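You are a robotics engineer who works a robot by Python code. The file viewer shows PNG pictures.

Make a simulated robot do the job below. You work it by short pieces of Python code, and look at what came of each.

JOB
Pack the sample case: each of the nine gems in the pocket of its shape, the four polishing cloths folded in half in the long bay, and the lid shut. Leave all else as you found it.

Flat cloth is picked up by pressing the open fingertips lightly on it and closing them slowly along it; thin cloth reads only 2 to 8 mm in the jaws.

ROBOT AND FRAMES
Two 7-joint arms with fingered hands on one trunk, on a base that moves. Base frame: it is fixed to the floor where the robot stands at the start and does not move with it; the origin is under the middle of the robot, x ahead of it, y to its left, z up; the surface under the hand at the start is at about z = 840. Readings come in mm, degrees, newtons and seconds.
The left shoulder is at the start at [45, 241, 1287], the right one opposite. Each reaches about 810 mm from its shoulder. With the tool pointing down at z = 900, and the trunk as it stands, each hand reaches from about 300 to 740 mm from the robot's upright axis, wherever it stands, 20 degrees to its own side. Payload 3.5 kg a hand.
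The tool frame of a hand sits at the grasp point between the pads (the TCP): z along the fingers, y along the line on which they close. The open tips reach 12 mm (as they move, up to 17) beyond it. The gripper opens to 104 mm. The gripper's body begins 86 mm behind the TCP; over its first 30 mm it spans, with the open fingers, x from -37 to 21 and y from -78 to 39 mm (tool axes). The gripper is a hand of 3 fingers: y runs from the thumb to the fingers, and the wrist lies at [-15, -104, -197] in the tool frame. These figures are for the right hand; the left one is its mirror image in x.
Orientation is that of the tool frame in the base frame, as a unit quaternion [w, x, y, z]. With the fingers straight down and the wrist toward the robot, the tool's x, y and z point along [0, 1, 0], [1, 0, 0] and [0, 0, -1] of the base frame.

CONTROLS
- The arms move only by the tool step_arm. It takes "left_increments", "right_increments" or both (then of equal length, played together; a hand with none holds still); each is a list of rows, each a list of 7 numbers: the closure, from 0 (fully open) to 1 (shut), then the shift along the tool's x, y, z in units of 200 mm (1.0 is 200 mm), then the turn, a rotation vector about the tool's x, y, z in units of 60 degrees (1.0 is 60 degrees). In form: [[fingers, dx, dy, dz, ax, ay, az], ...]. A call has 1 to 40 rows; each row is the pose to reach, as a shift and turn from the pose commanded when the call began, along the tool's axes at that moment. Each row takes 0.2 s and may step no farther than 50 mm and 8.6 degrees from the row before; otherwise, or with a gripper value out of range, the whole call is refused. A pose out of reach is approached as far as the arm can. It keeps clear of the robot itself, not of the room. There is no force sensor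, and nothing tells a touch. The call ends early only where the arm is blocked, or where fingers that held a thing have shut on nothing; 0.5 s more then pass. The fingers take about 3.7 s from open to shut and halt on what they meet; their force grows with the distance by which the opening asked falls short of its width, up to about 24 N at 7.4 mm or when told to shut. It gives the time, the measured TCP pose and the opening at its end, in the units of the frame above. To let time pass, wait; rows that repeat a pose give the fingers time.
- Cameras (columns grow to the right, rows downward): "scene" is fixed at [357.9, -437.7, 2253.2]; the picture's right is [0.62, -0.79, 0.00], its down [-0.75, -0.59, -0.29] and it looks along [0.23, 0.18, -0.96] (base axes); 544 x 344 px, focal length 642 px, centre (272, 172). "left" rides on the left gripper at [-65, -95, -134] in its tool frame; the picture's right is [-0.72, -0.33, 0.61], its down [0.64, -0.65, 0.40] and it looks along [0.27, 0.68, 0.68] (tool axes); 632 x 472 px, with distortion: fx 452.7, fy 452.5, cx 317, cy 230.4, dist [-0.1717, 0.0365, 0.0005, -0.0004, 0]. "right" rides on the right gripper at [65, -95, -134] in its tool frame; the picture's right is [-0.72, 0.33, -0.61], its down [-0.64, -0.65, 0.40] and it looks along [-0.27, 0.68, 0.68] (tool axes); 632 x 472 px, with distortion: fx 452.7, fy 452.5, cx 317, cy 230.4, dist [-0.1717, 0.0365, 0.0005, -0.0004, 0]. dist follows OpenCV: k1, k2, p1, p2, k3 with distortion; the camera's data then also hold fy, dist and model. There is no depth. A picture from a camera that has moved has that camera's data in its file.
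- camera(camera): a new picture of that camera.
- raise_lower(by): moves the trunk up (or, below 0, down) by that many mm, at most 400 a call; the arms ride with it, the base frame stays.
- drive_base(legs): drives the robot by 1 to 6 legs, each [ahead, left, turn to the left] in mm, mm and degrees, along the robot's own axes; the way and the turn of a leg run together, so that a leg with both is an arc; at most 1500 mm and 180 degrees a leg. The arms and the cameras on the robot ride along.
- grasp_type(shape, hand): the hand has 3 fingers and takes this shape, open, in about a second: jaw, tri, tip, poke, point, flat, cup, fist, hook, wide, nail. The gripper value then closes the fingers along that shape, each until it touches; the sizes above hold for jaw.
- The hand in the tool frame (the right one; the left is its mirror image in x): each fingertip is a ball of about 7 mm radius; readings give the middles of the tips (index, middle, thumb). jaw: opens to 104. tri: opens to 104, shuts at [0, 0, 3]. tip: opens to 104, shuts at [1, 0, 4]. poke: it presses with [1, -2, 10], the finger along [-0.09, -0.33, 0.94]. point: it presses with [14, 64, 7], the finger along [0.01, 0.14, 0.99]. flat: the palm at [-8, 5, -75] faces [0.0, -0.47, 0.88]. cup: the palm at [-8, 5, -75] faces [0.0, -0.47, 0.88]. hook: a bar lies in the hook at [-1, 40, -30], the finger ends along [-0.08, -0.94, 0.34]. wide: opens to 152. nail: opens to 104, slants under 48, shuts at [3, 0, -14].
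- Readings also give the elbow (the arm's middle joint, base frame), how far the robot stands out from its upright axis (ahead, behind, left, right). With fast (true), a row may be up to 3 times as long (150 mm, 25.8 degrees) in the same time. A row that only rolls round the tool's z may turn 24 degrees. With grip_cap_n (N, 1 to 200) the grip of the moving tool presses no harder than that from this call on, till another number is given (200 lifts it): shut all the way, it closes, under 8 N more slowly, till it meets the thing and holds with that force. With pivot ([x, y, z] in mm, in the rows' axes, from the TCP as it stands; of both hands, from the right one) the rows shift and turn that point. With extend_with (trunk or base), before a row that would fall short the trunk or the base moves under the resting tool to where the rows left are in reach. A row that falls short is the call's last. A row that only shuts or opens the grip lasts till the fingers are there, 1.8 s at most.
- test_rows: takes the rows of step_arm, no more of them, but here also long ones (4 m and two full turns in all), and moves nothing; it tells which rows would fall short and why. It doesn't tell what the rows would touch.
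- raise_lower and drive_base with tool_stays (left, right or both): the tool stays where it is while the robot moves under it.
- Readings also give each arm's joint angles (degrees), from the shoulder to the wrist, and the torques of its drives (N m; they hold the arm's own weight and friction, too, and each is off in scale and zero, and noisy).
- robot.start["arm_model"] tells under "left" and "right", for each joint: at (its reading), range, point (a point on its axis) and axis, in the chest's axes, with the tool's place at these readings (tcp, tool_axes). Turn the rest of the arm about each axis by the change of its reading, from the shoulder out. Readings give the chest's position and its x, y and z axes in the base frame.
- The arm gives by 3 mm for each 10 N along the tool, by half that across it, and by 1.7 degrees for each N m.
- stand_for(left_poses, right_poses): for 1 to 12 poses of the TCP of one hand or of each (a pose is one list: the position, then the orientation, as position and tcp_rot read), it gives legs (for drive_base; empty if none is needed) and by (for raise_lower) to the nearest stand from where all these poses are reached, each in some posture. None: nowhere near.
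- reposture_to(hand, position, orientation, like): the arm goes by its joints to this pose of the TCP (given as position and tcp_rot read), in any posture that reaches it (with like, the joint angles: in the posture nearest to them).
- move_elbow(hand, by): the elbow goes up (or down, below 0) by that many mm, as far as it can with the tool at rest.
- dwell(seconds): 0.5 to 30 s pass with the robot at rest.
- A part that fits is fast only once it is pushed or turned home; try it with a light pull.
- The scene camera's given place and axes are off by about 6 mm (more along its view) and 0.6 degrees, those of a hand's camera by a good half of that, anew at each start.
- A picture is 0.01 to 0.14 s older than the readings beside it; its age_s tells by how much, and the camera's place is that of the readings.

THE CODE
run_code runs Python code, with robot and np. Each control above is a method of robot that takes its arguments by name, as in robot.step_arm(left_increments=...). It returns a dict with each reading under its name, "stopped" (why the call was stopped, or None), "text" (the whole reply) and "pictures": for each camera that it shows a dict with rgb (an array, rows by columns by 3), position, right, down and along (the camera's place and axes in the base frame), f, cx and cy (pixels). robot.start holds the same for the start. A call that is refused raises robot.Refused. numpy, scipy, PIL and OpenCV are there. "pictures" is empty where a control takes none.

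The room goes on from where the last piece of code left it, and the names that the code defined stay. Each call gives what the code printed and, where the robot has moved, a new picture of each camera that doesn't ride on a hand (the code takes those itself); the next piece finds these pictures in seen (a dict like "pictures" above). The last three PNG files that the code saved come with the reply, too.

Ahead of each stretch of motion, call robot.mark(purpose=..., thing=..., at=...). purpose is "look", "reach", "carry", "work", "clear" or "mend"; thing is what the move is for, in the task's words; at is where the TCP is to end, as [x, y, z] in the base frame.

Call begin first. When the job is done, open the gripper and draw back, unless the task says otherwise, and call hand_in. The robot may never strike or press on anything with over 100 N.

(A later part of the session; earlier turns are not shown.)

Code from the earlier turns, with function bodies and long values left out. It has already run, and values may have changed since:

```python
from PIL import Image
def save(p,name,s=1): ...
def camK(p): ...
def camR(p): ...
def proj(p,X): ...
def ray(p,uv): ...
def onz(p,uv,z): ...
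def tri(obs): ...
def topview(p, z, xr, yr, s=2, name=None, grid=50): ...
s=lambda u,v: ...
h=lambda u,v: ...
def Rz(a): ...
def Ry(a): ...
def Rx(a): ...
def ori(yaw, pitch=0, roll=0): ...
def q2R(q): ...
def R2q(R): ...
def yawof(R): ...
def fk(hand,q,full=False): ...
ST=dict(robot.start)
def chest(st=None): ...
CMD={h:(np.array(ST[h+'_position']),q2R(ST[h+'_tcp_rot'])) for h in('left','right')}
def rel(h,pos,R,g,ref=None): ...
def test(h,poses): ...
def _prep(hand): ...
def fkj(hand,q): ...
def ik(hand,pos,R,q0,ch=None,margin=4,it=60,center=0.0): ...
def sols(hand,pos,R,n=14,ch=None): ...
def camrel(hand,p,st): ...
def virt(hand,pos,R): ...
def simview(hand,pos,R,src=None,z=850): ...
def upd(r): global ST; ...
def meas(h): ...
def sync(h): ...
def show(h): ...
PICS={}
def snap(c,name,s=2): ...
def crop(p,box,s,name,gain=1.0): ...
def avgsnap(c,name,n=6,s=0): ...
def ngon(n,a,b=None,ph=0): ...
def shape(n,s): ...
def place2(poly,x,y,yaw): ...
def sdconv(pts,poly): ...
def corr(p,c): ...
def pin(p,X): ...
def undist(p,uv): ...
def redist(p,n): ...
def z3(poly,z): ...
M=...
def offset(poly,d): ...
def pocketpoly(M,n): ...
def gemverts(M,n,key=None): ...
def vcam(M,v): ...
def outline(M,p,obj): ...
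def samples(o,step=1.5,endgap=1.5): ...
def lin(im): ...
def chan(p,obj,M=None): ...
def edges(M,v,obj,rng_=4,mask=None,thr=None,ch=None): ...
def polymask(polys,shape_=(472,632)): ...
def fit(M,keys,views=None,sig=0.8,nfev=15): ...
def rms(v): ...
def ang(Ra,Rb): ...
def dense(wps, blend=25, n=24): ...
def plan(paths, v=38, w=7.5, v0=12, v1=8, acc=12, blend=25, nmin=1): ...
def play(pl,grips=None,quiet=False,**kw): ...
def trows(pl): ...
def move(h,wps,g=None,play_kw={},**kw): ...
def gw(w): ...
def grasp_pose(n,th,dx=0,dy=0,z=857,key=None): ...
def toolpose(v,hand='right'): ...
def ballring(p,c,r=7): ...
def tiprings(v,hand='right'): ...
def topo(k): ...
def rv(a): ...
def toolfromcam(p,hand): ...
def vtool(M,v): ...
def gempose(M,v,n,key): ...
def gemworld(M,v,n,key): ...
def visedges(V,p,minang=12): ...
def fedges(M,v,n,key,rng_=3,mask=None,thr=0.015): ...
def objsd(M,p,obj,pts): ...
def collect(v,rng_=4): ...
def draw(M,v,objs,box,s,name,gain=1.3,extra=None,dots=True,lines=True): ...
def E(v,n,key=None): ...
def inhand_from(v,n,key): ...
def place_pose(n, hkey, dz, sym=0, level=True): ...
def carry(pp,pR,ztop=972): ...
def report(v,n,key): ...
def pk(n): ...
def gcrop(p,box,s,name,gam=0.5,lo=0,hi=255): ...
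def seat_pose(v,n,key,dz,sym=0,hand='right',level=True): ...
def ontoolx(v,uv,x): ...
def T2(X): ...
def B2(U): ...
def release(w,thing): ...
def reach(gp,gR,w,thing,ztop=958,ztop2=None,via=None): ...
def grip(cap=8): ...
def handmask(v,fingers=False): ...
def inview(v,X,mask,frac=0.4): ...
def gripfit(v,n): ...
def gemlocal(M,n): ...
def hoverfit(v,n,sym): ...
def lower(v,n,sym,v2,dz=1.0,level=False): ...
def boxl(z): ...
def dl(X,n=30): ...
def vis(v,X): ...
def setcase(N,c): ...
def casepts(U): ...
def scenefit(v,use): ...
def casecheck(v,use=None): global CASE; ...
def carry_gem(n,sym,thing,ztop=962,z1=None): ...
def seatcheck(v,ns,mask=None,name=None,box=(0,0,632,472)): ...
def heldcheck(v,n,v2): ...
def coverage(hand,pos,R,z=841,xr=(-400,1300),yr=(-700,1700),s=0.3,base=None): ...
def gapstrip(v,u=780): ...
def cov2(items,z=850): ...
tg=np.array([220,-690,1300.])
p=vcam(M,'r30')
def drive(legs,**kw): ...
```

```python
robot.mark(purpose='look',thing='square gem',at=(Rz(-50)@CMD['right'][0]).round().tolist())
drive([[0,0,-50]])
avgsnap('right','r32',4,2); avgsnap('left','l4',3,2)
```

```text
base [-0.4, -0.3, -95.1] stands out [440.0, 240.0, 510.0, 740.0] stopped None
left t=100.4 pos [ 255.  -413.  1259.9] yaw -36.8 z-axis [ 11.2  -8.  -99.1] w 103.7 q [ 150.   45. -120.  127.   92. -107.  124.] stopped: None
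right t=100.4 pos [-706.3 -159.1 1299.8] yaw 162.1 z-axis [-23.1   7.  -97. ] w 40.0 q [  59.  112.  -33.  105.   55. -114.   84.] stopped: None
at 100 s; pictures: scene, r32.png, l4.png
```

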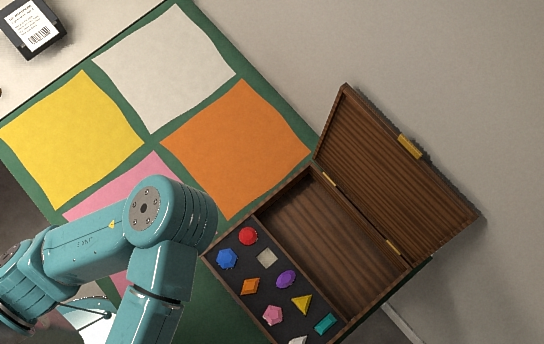

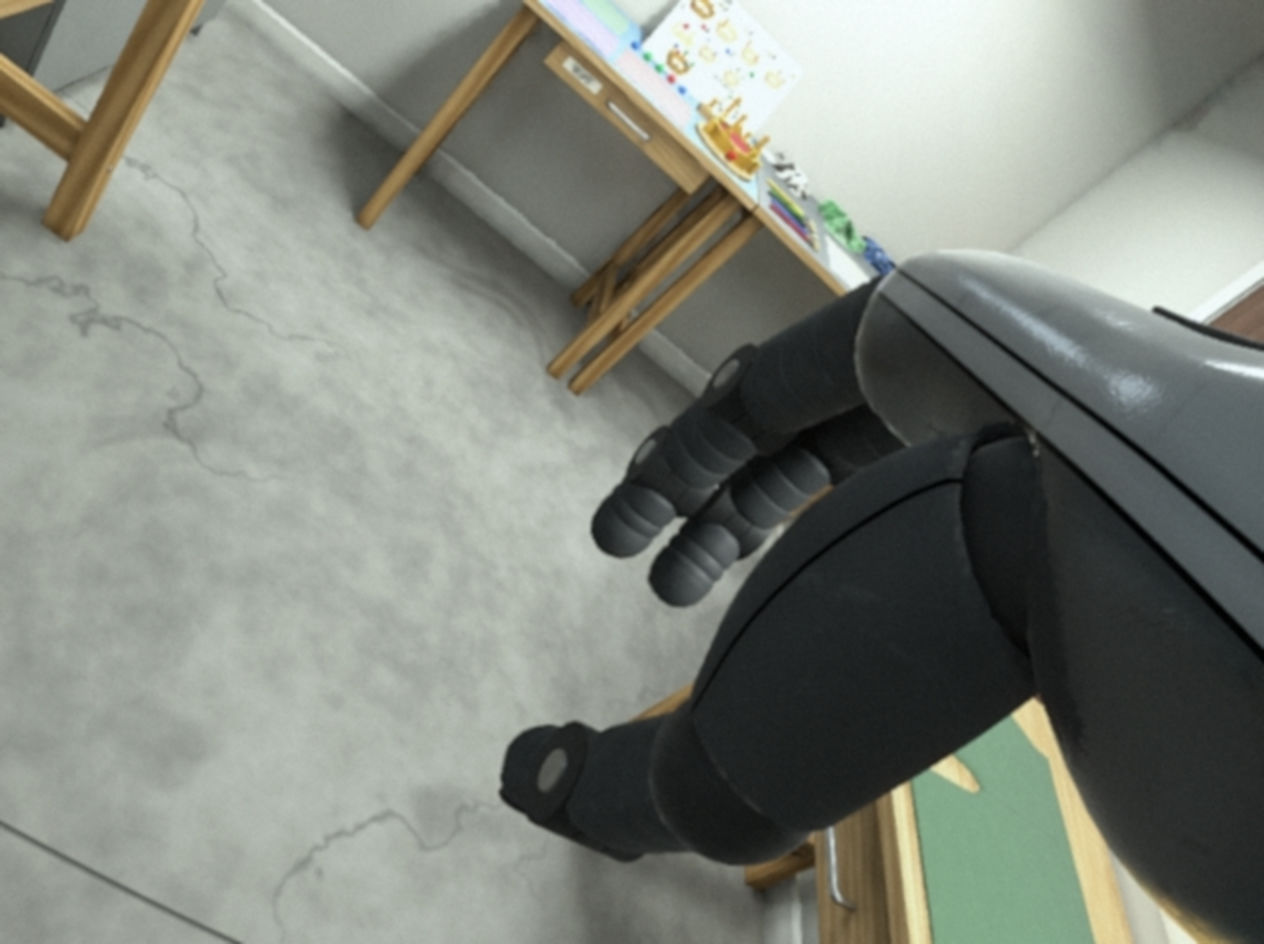

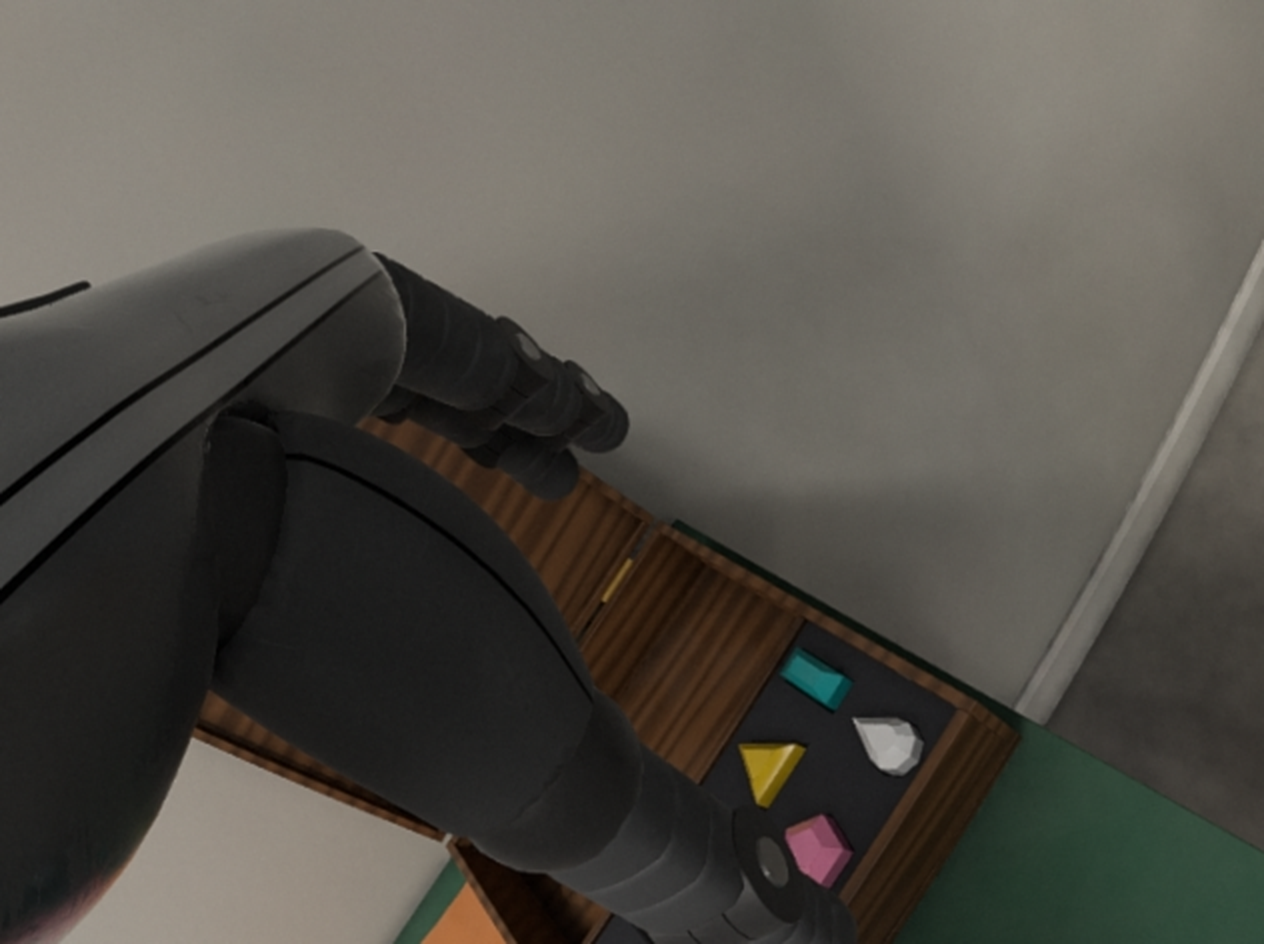

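```python
gcrop(PICS['r32'],(255,0,460,150),7,'c1.png',1.3)
p=vcam(M,'r32')
print(onz(p,[h(366,226),h(555,378),h(577,394),h(66,236),h(756,886)],0).round())
gcrop(PICS['r31'],(300,0,632,180),4,'c2.png',0.8)
gcrop(PICS['l2'],(380,300,520,472),7,'c3.png',1.0)
```

```text
[[-2945.   161.     0.]
 [-2784.   867.     0.]
 [-2773.   956.     0.]
 [-2258.  -466.     0.]
 [-1344.  1475.     0.]]
at 100 s; pictures: c1.png, c2.png, c3.png
```

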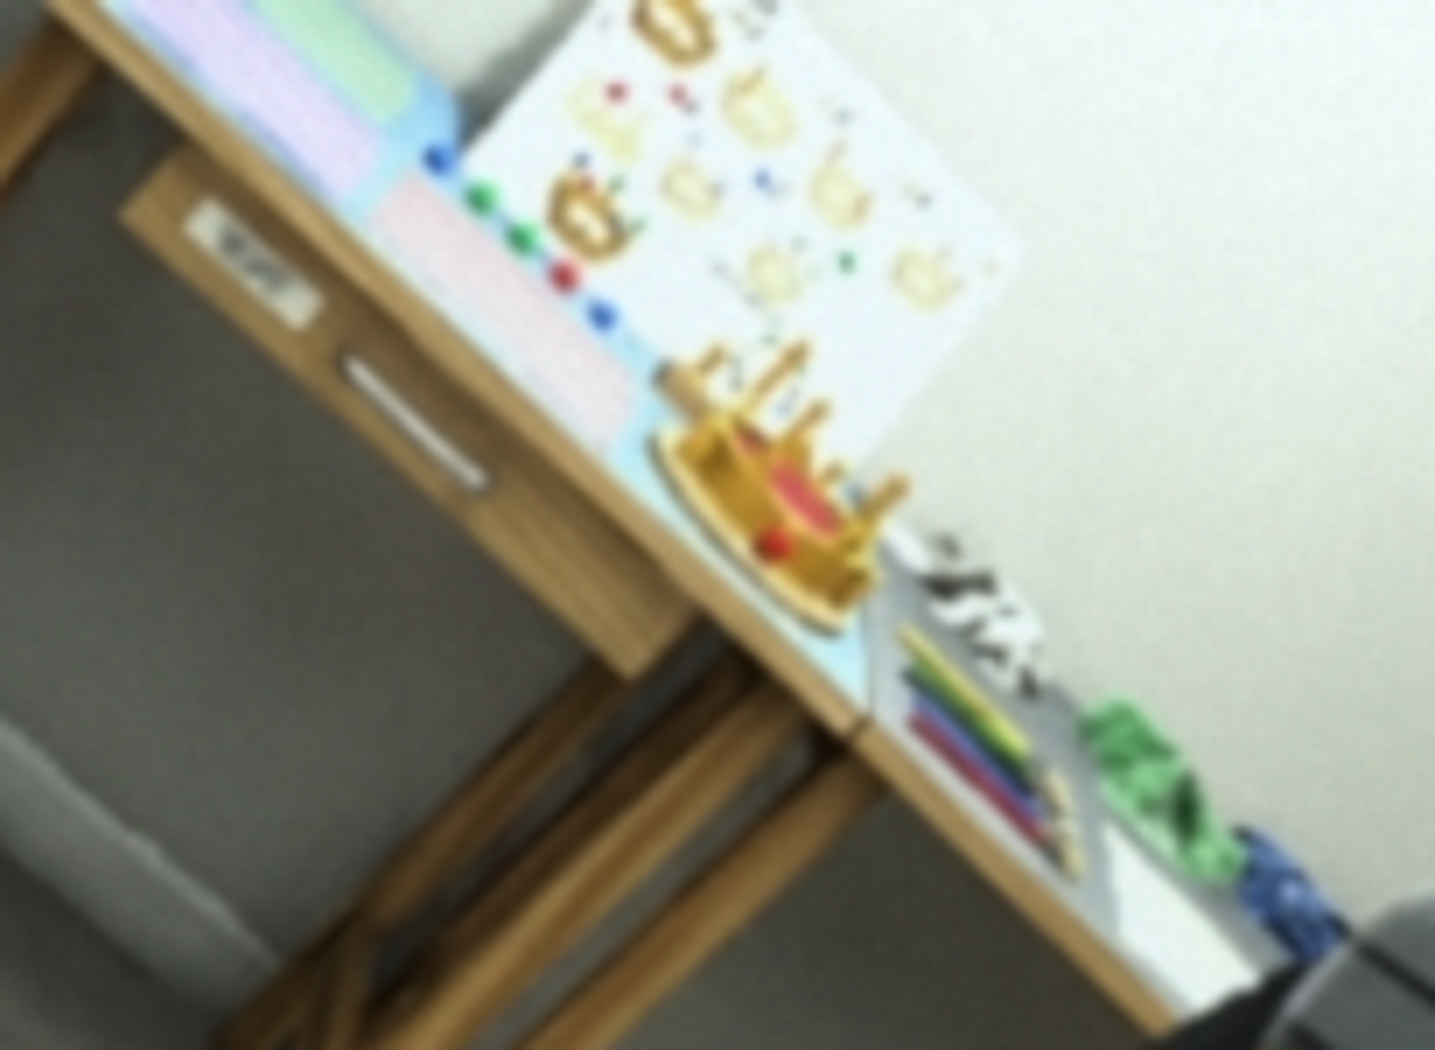

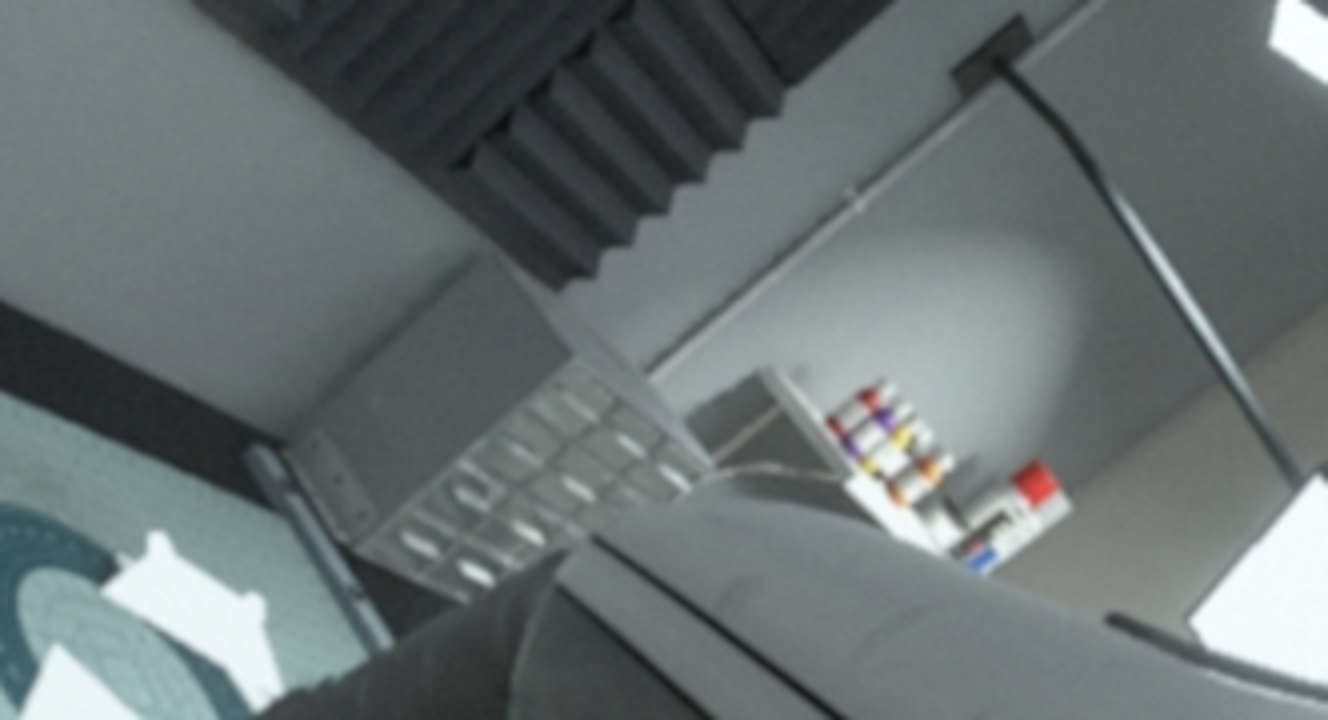

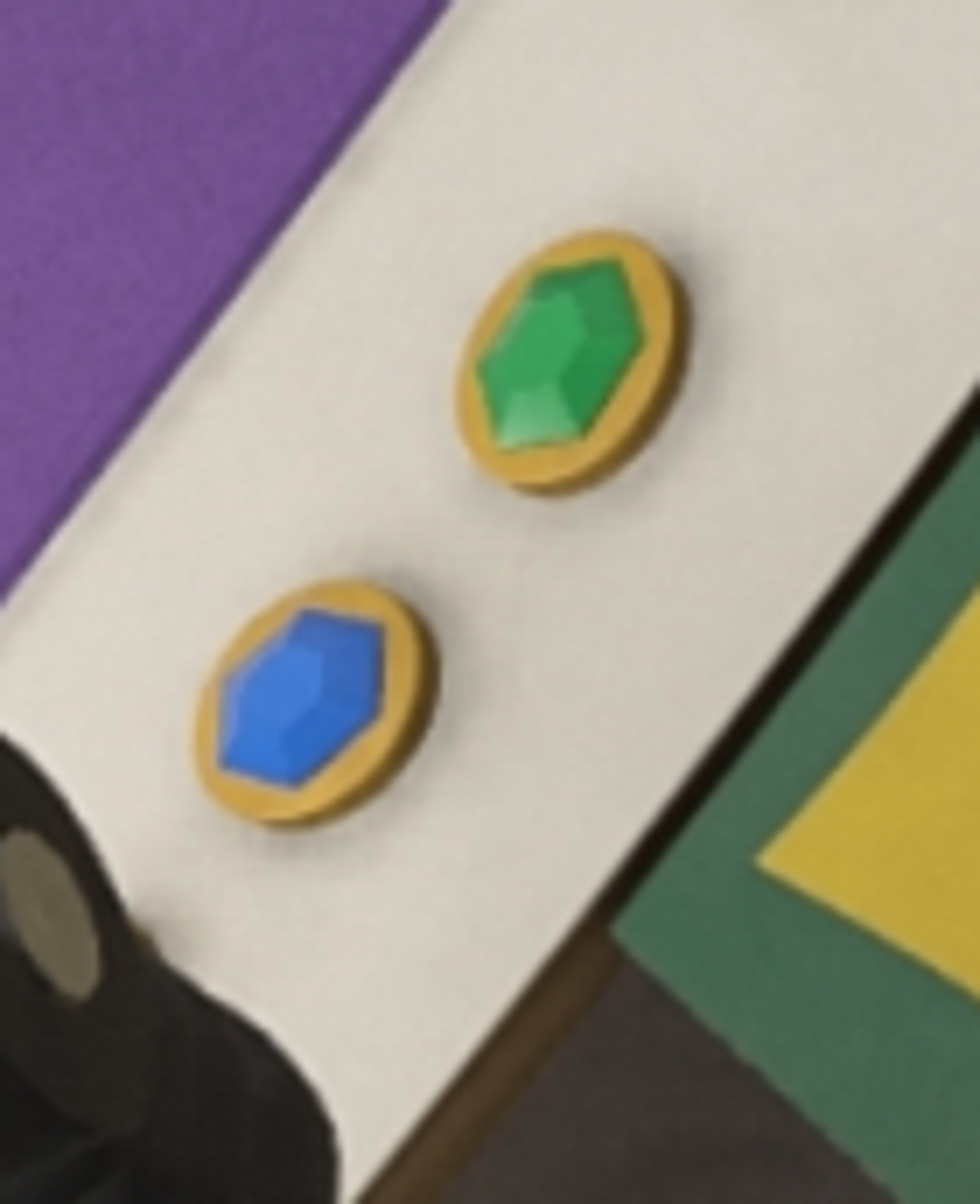

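```python
robot.mark(purpose='look',thing='square gem',at=(Rz(-50)@CMD['right'][0]).round().tolist())
drive([[0,0,-50]])
avgsnap('right','r33',4,2); avgsnap('left','l5',3,2)
```

```text
base [1.8, -3.0, -144.7] stands out [440.0, 240.0, 510.0, 740.0] stopped None
left t=102.9 pos [-150.  -461.2 1260.1] yaw -86.4 z-axis [  1.  -13.7 -99. ] w 103.7 q [ 150.   45. -120.  127.   92. -107.  124.] stopped: None
right t=102.9 pos [-578.5  436.  1299.6] yaw 112.4 z-axis [ -9.6  22.  -97.1] w 40.0 q [  59.  112.  -33.  105.   55. -114.   84.] stopped: None
at 103 s; pictures: scene, r33.png, l5.png
```

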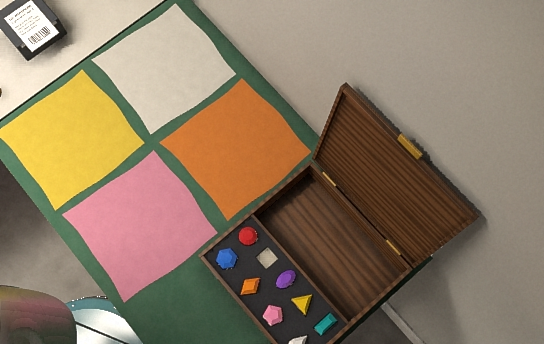

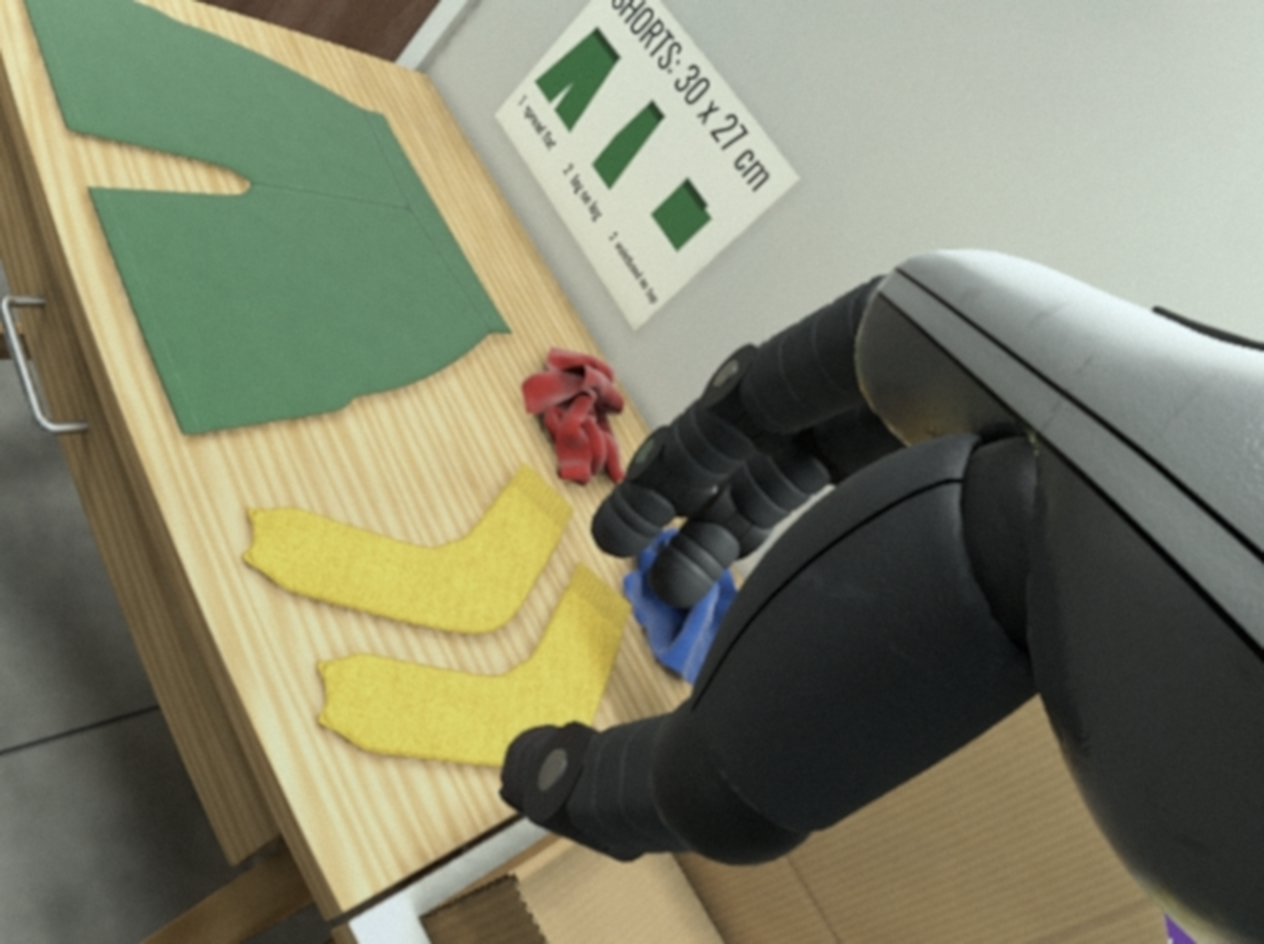

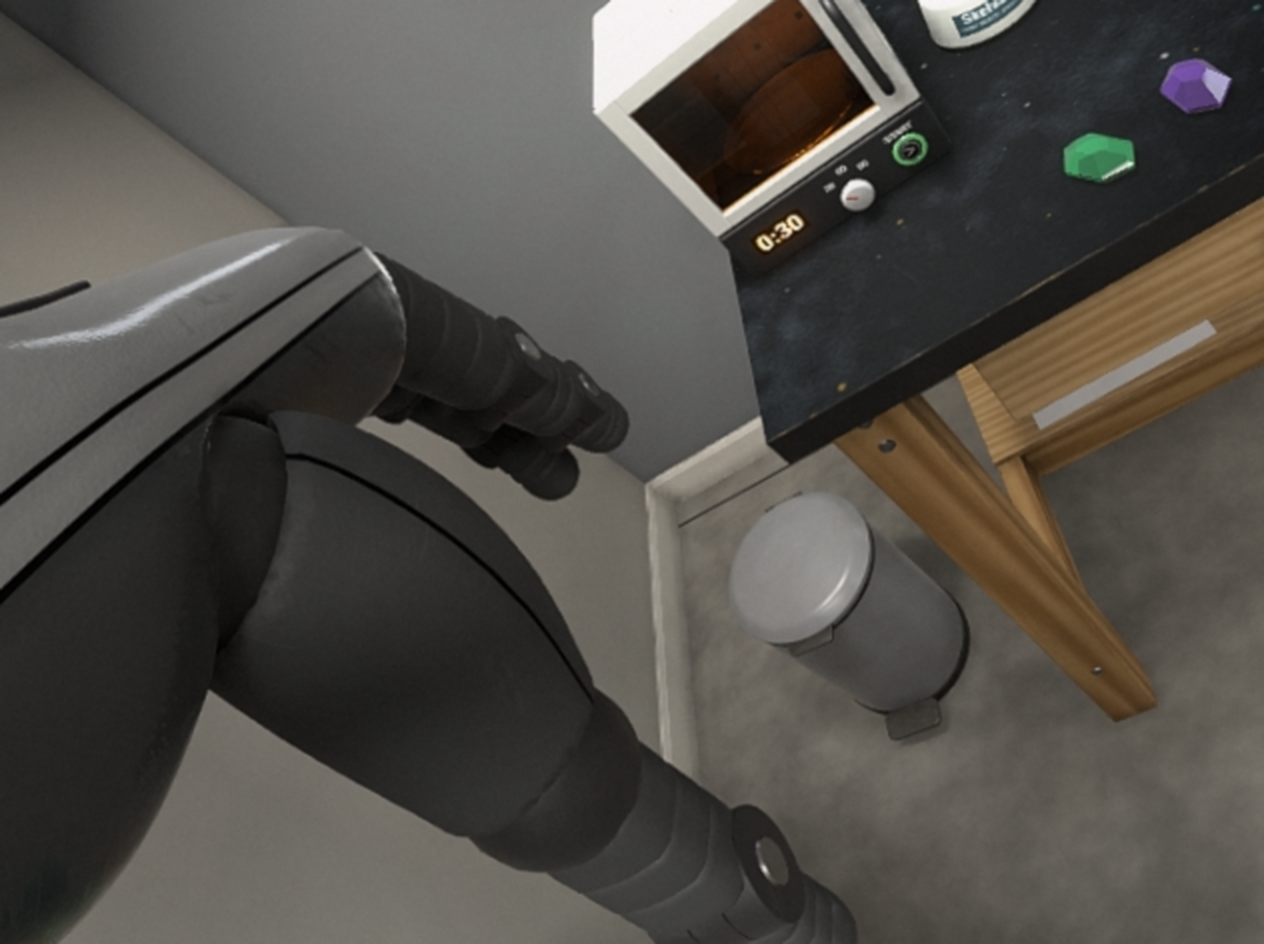

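```python
robot.mark(purpose='look',thing='square gem',at=(Rz(-55)@CMD['right'][0]).round().tolist())
drive([[0,0,-55]])
avgsnap('right','r34',4,2); avgsnap('left','l6',3,2)
```

```text
base [0.7, -2.5, 160.4] stands out [440.0, 240.0, 510.0, 740.0] stopped None
left t=105.8 pos [-464.7 -140.5 1259.9] yaw -141.7 z-axis [-10.6  -8.6 -99.1] w 103.7 q [ 150.   45. -120.  128.   92. -107.  124.] stopped: None
right t=105.8 pos [  27.4  723.4 1299.8] yaw 57.2 z-axis [ 12.8  20.4 -97. ] w 40.0 q [  59.  112.  -33.  105.   55. -114.   84.] stopped: None
at 106 s; pictures: scene, r34.png, l6.png
```

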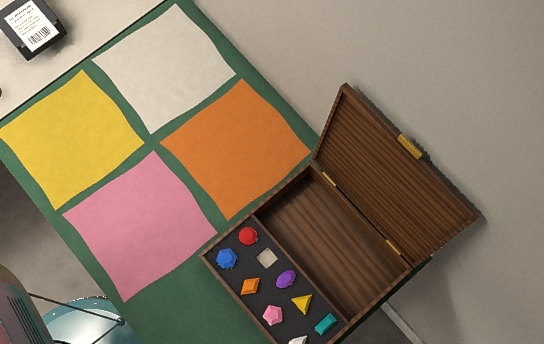

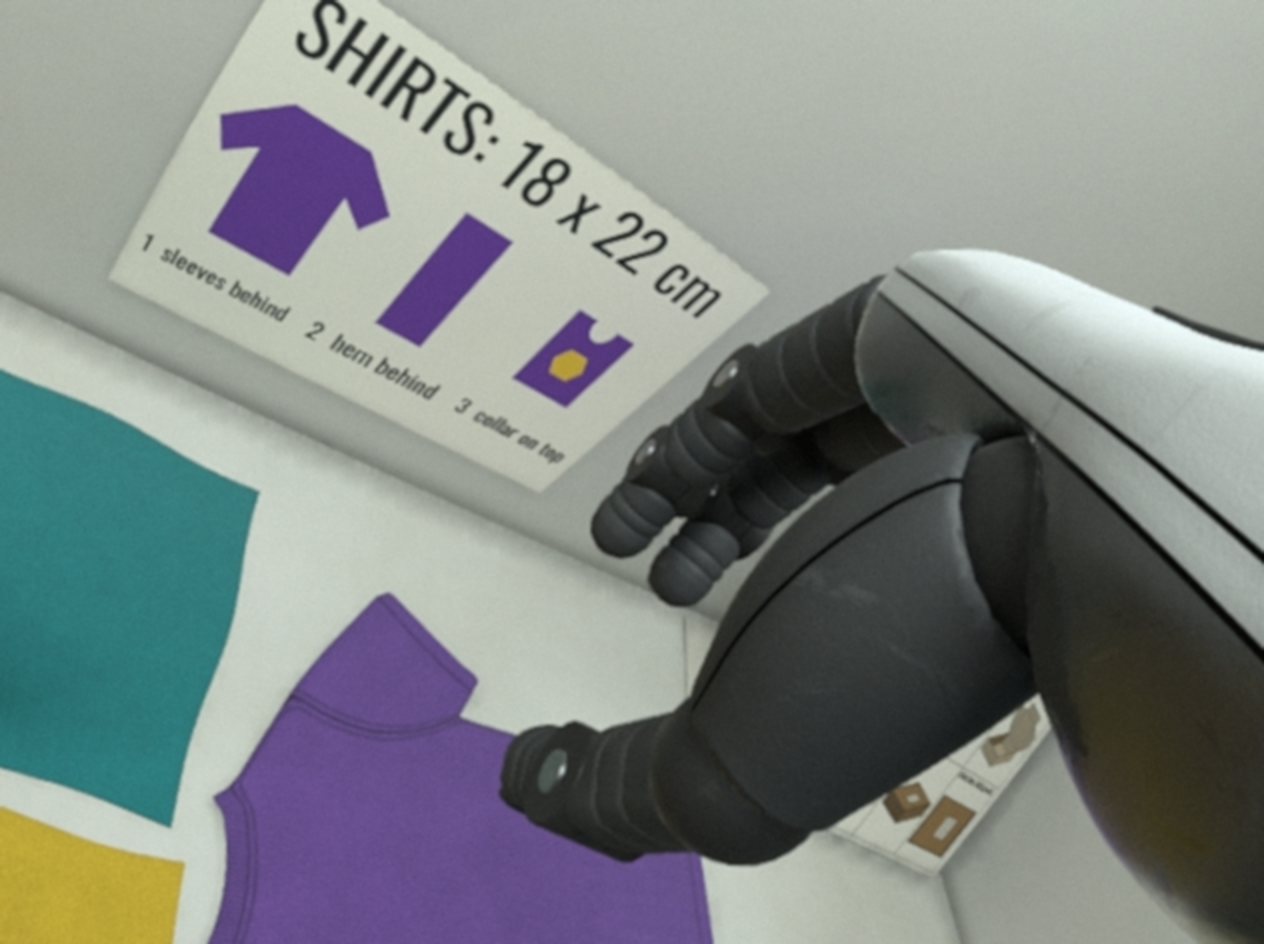

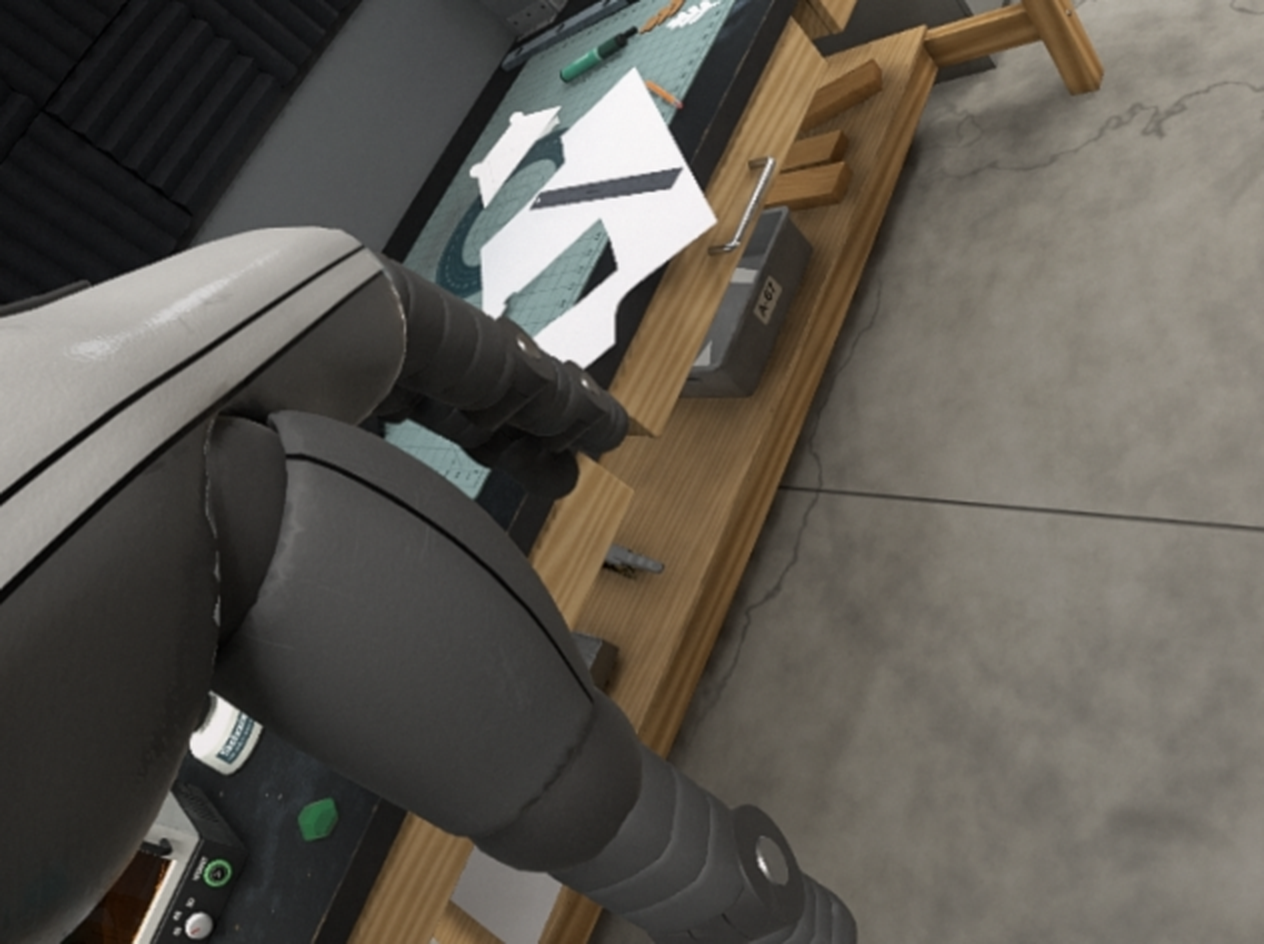

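```python
ims=[]
for v in ('r1','r2','r3','r16'):
    a=topview(vcam(M,v),841,(160,440),(-490,-90),2,None,0).astype(float)
    g=a[...,1]; med=np.median(g[(a[...,1]>a[...,0]+15)]); ims.append(np.clip((a-med*0.55)*255/(med*0.8),0,255).astype(np.uint8))
Image.fromarray(np.vstack([np.hstack(ims[:2]),np.hstack(ims[2:])])).save('c1.png')
save(PICS['r14'],'c2.png',2)
```

```text
at 106 s; pictures: c1.png, c2.png
```

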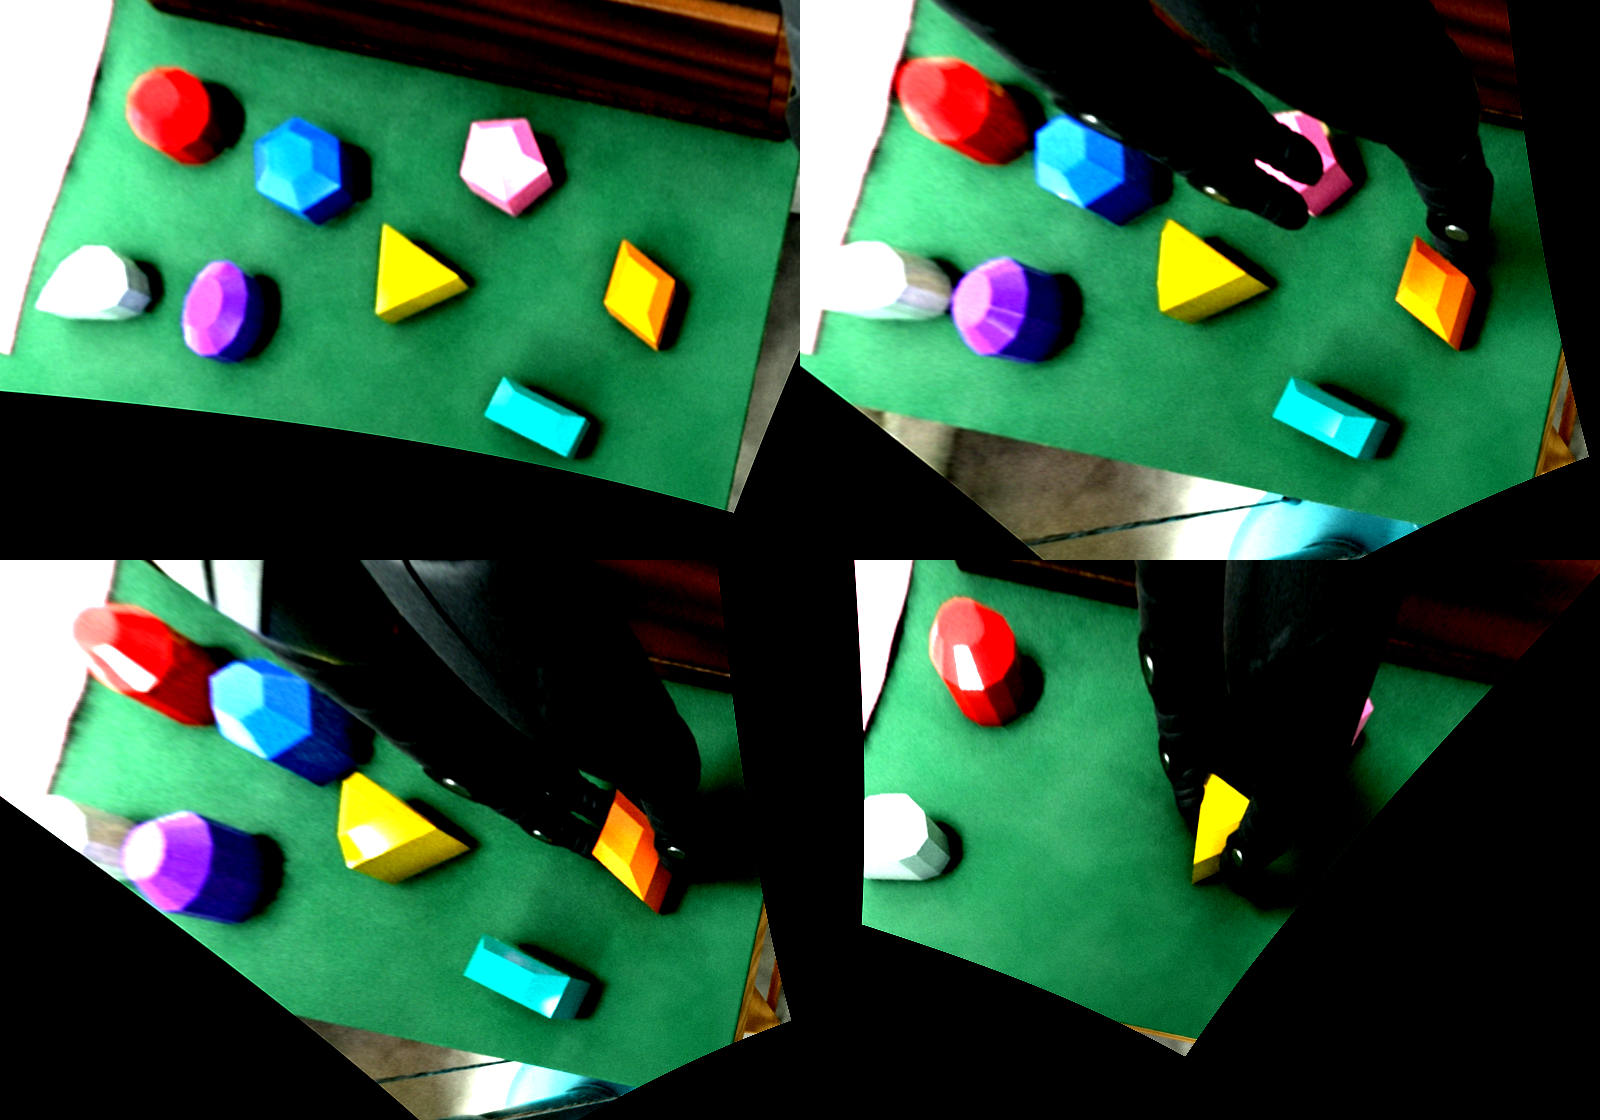

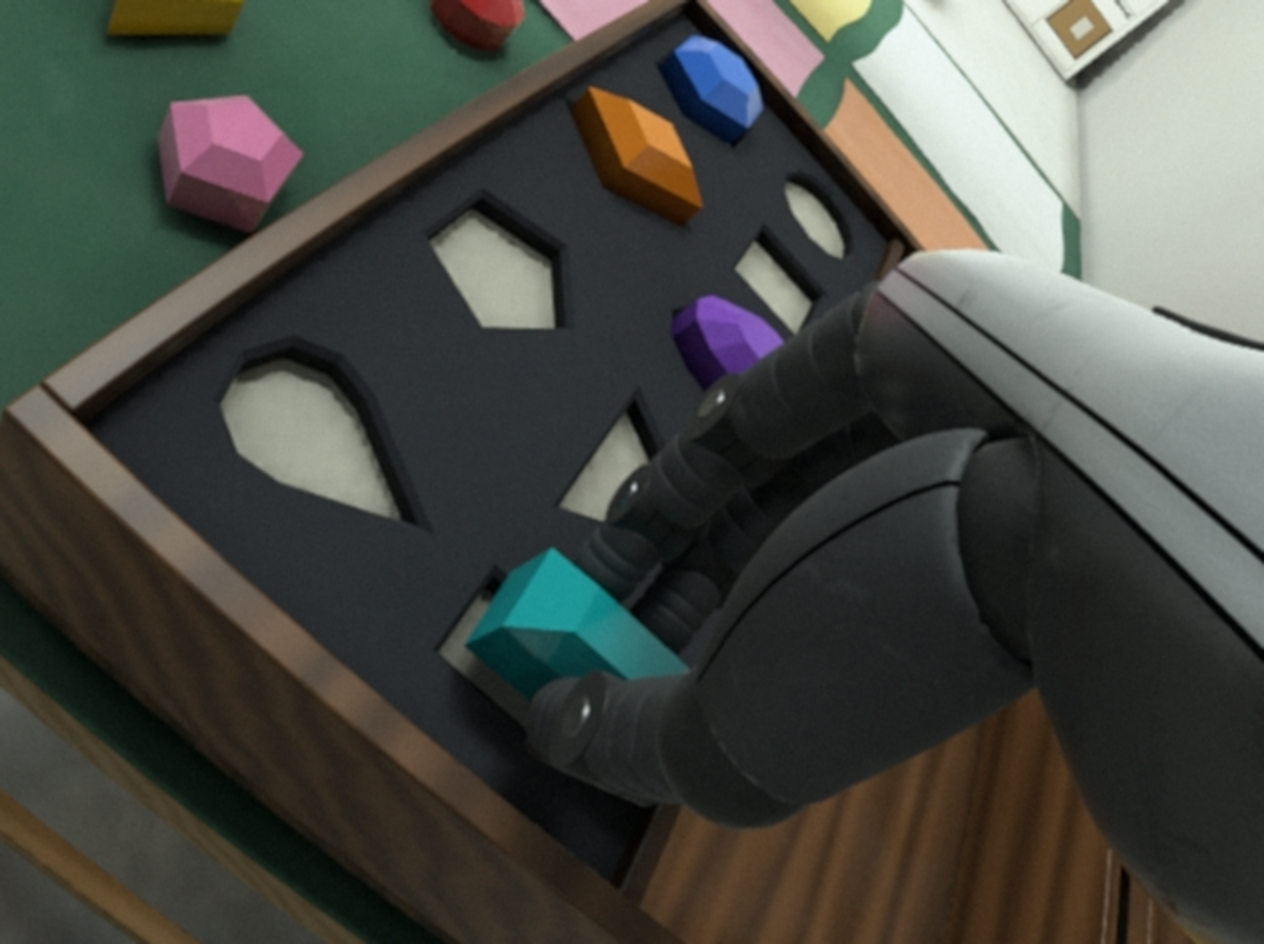

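```python
robot.mark(purpose='look',thing='square gem',at=(Rz(-100)@CMD['right'][0]).round().tolist())
print(Rz(-100)@CMD['right'][0], T2(Rz(-90)@CMD['right'][0]))
drive([[0,0,-90]])
avgsnap('right','r35',4,2); avgsnap('left','l7',3,2)
```

```text
[ 707.65 -152.6  1299.8 ] [[ 714.83  114.35 1299.8 ]]
base [-0.2, -0.0, 70.3] stands out [440.0, 240.0, 510.0, 740.0] stopped None
left t=109.9 pos [-143.8  463.4 1260. ] yaw 128.8 z-axis [ -8.8  10.6 -99. ] w 103.7 q [ 150.   45. -120.  127.   92. -107.  124.] stopped: None
right t=109.9 pos [ 723.8  -22.3 1299.7] yaw -32.5 z-axis [ 20.6 -12.4 -97.1] w 40.0 q [  59.  112.  -33.  105.   55. -114.   84.] stopped: None
at 110 s; pictures: scene, r35.png, l7.png
```

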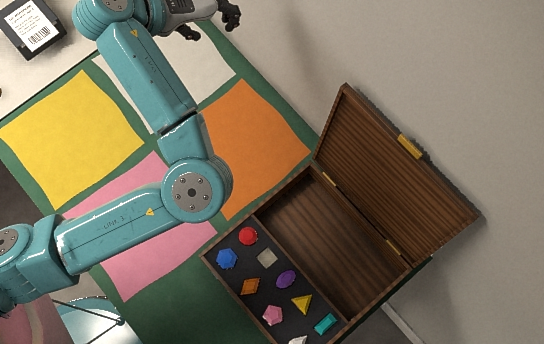

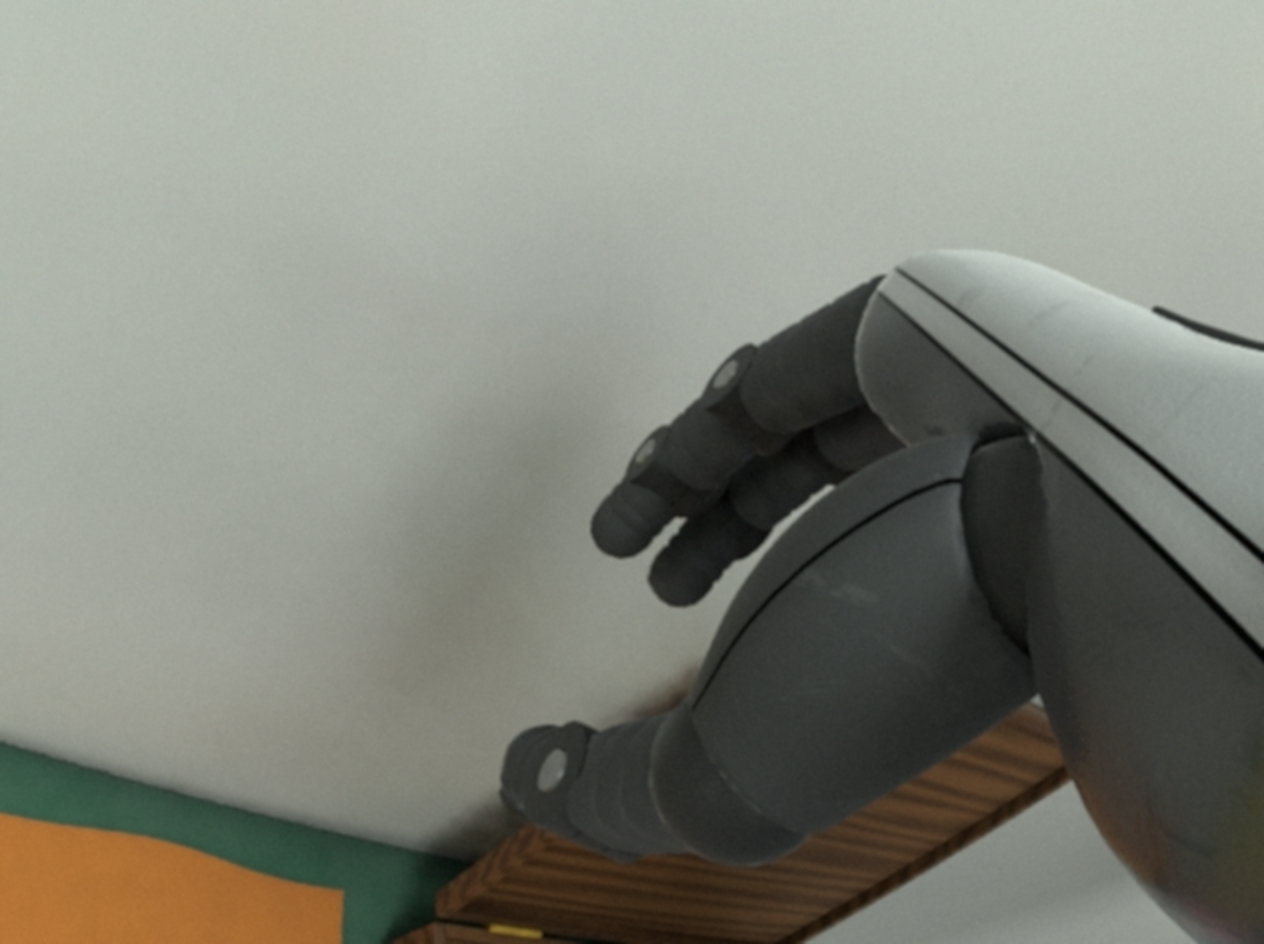

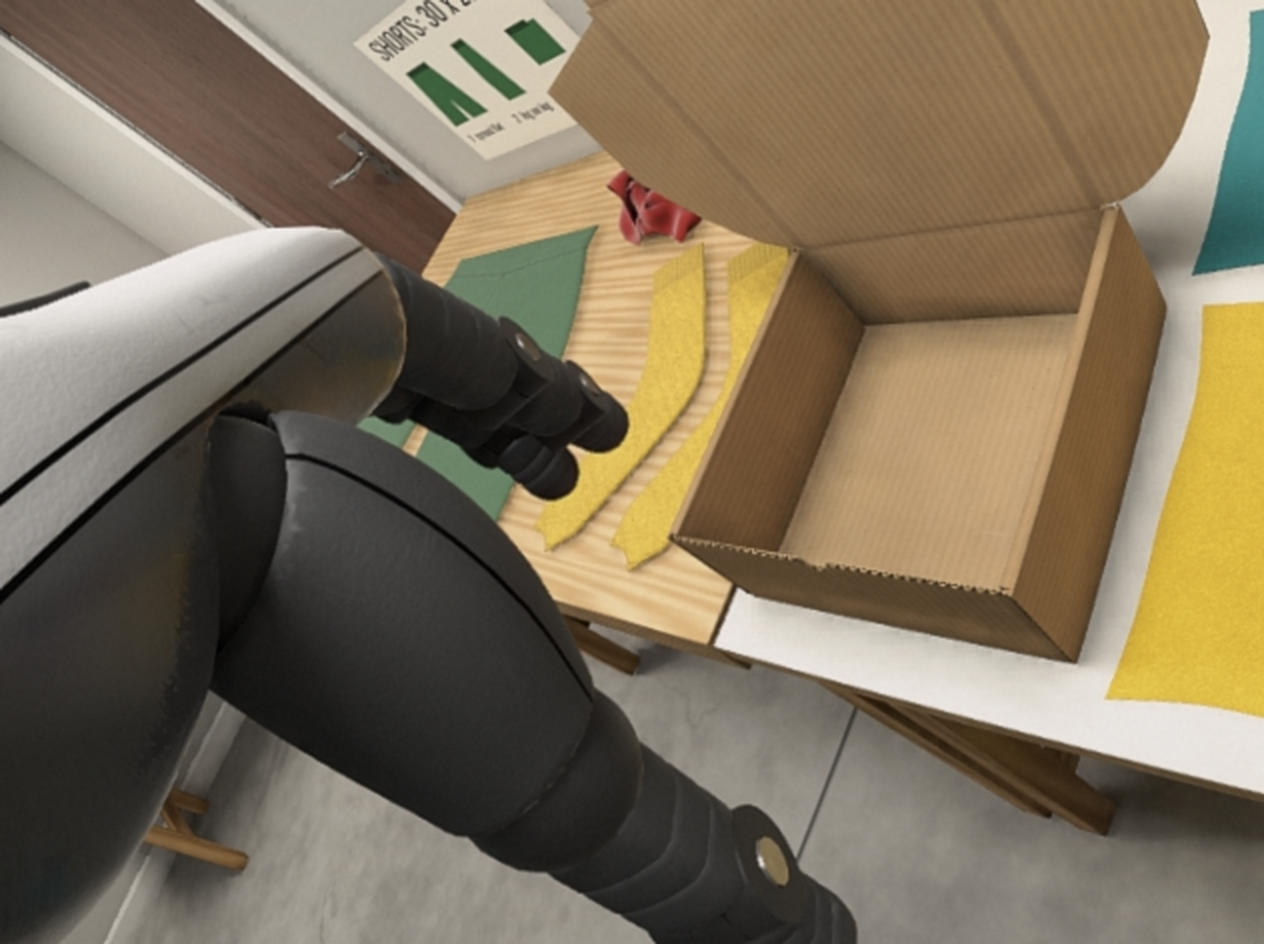

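```python
TY=-11.73
def tb(u,v,z): return np.r_[Rz(TY)[:2,:2]@[u,v],z]
for (u,v,z,yw,pt) in ((750,135,895,-85,12),(745,110,900,-88,12),(750,160,900,-80,12)):
    tg=tb(u,v,z);R=ori(TY+yw,pt); vc=virt('right',tg,R)
    print('cam',(vc['position']@Rz(TY)).round(),'wrist',((tg+R@[-15,-104,-197])@Rz(TY)).round(),proj(vc,[tb(820,-100,850),tb(820,-380,850)]).round().tolist())
    print(trows(plan({'right':[(tg,R)]})).split('\n')[0])
```

```text
cam [ 805.  261. 1006.] wrist [ 723.  276. 1066.] [[289.0, 105.0], [351.0, 54.0]]
right hand would fall short: row 14 (row 14: the arm is stretched; short by 6.0 mm and 1.0 degrees; the last pose is in reach with the trunk moved by -150.0 mm; with extend_with the robot looks for a place from which the rows are in reach)
cam [ 807.  233. 1011.] wrist [ 725.  252. 1071.] [[260.0, 105.0], [328.0, 44.0]]
every row is in reach
cam [ 794.  290. 1011.] wrist [ 710.  298. 1071.] [[314.0, 119.0], [375.0, 77.0]]
right hand would fall short: row 14 (row 14: the arm is stretched; short by 5.0 mm and 1.0 degrees; the last pose is in reach with the trunk moved by -150.0 mm; with extend_with the robot looks for a place from which the rows are in reach)
at 110 s; pictures: scene
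```

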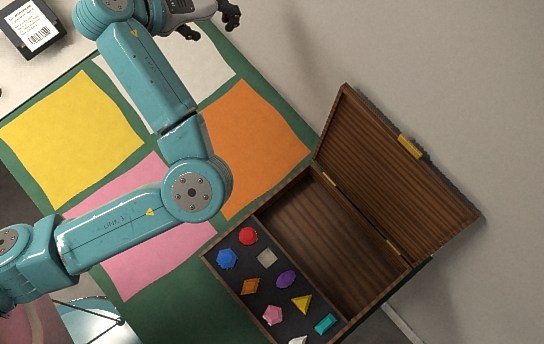

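```python
tg=tb(742,105,902);R=ori(TY-88,12)
robot.mark(purpose='look',thing='square gem',at=tg.round().tolist())
if move('right',[(tg,R)],v=40):
    p=avgsnap('right','r36',6,2); gcrop(p,(180,0,440,200),6,'c1.png',0.55)
```

```text
right t=113.4 pos [747.8 -48.1 902.1] yaw -99.6 z-axis [ -3.3 -20.3 -97.9] w 40.0 q [  38.   62.  -38.   34.   42. -105.  134.] stopped: None
   err [-0.1 -0.1  0.1] 0.2 deg tips [[7.1, 26.9, 4.5], [-10.6, 26.5, 4.2], [-0.3, -28.7, 3.0]]
at 113 s; pictures: scene, r36.png, c1.png
```

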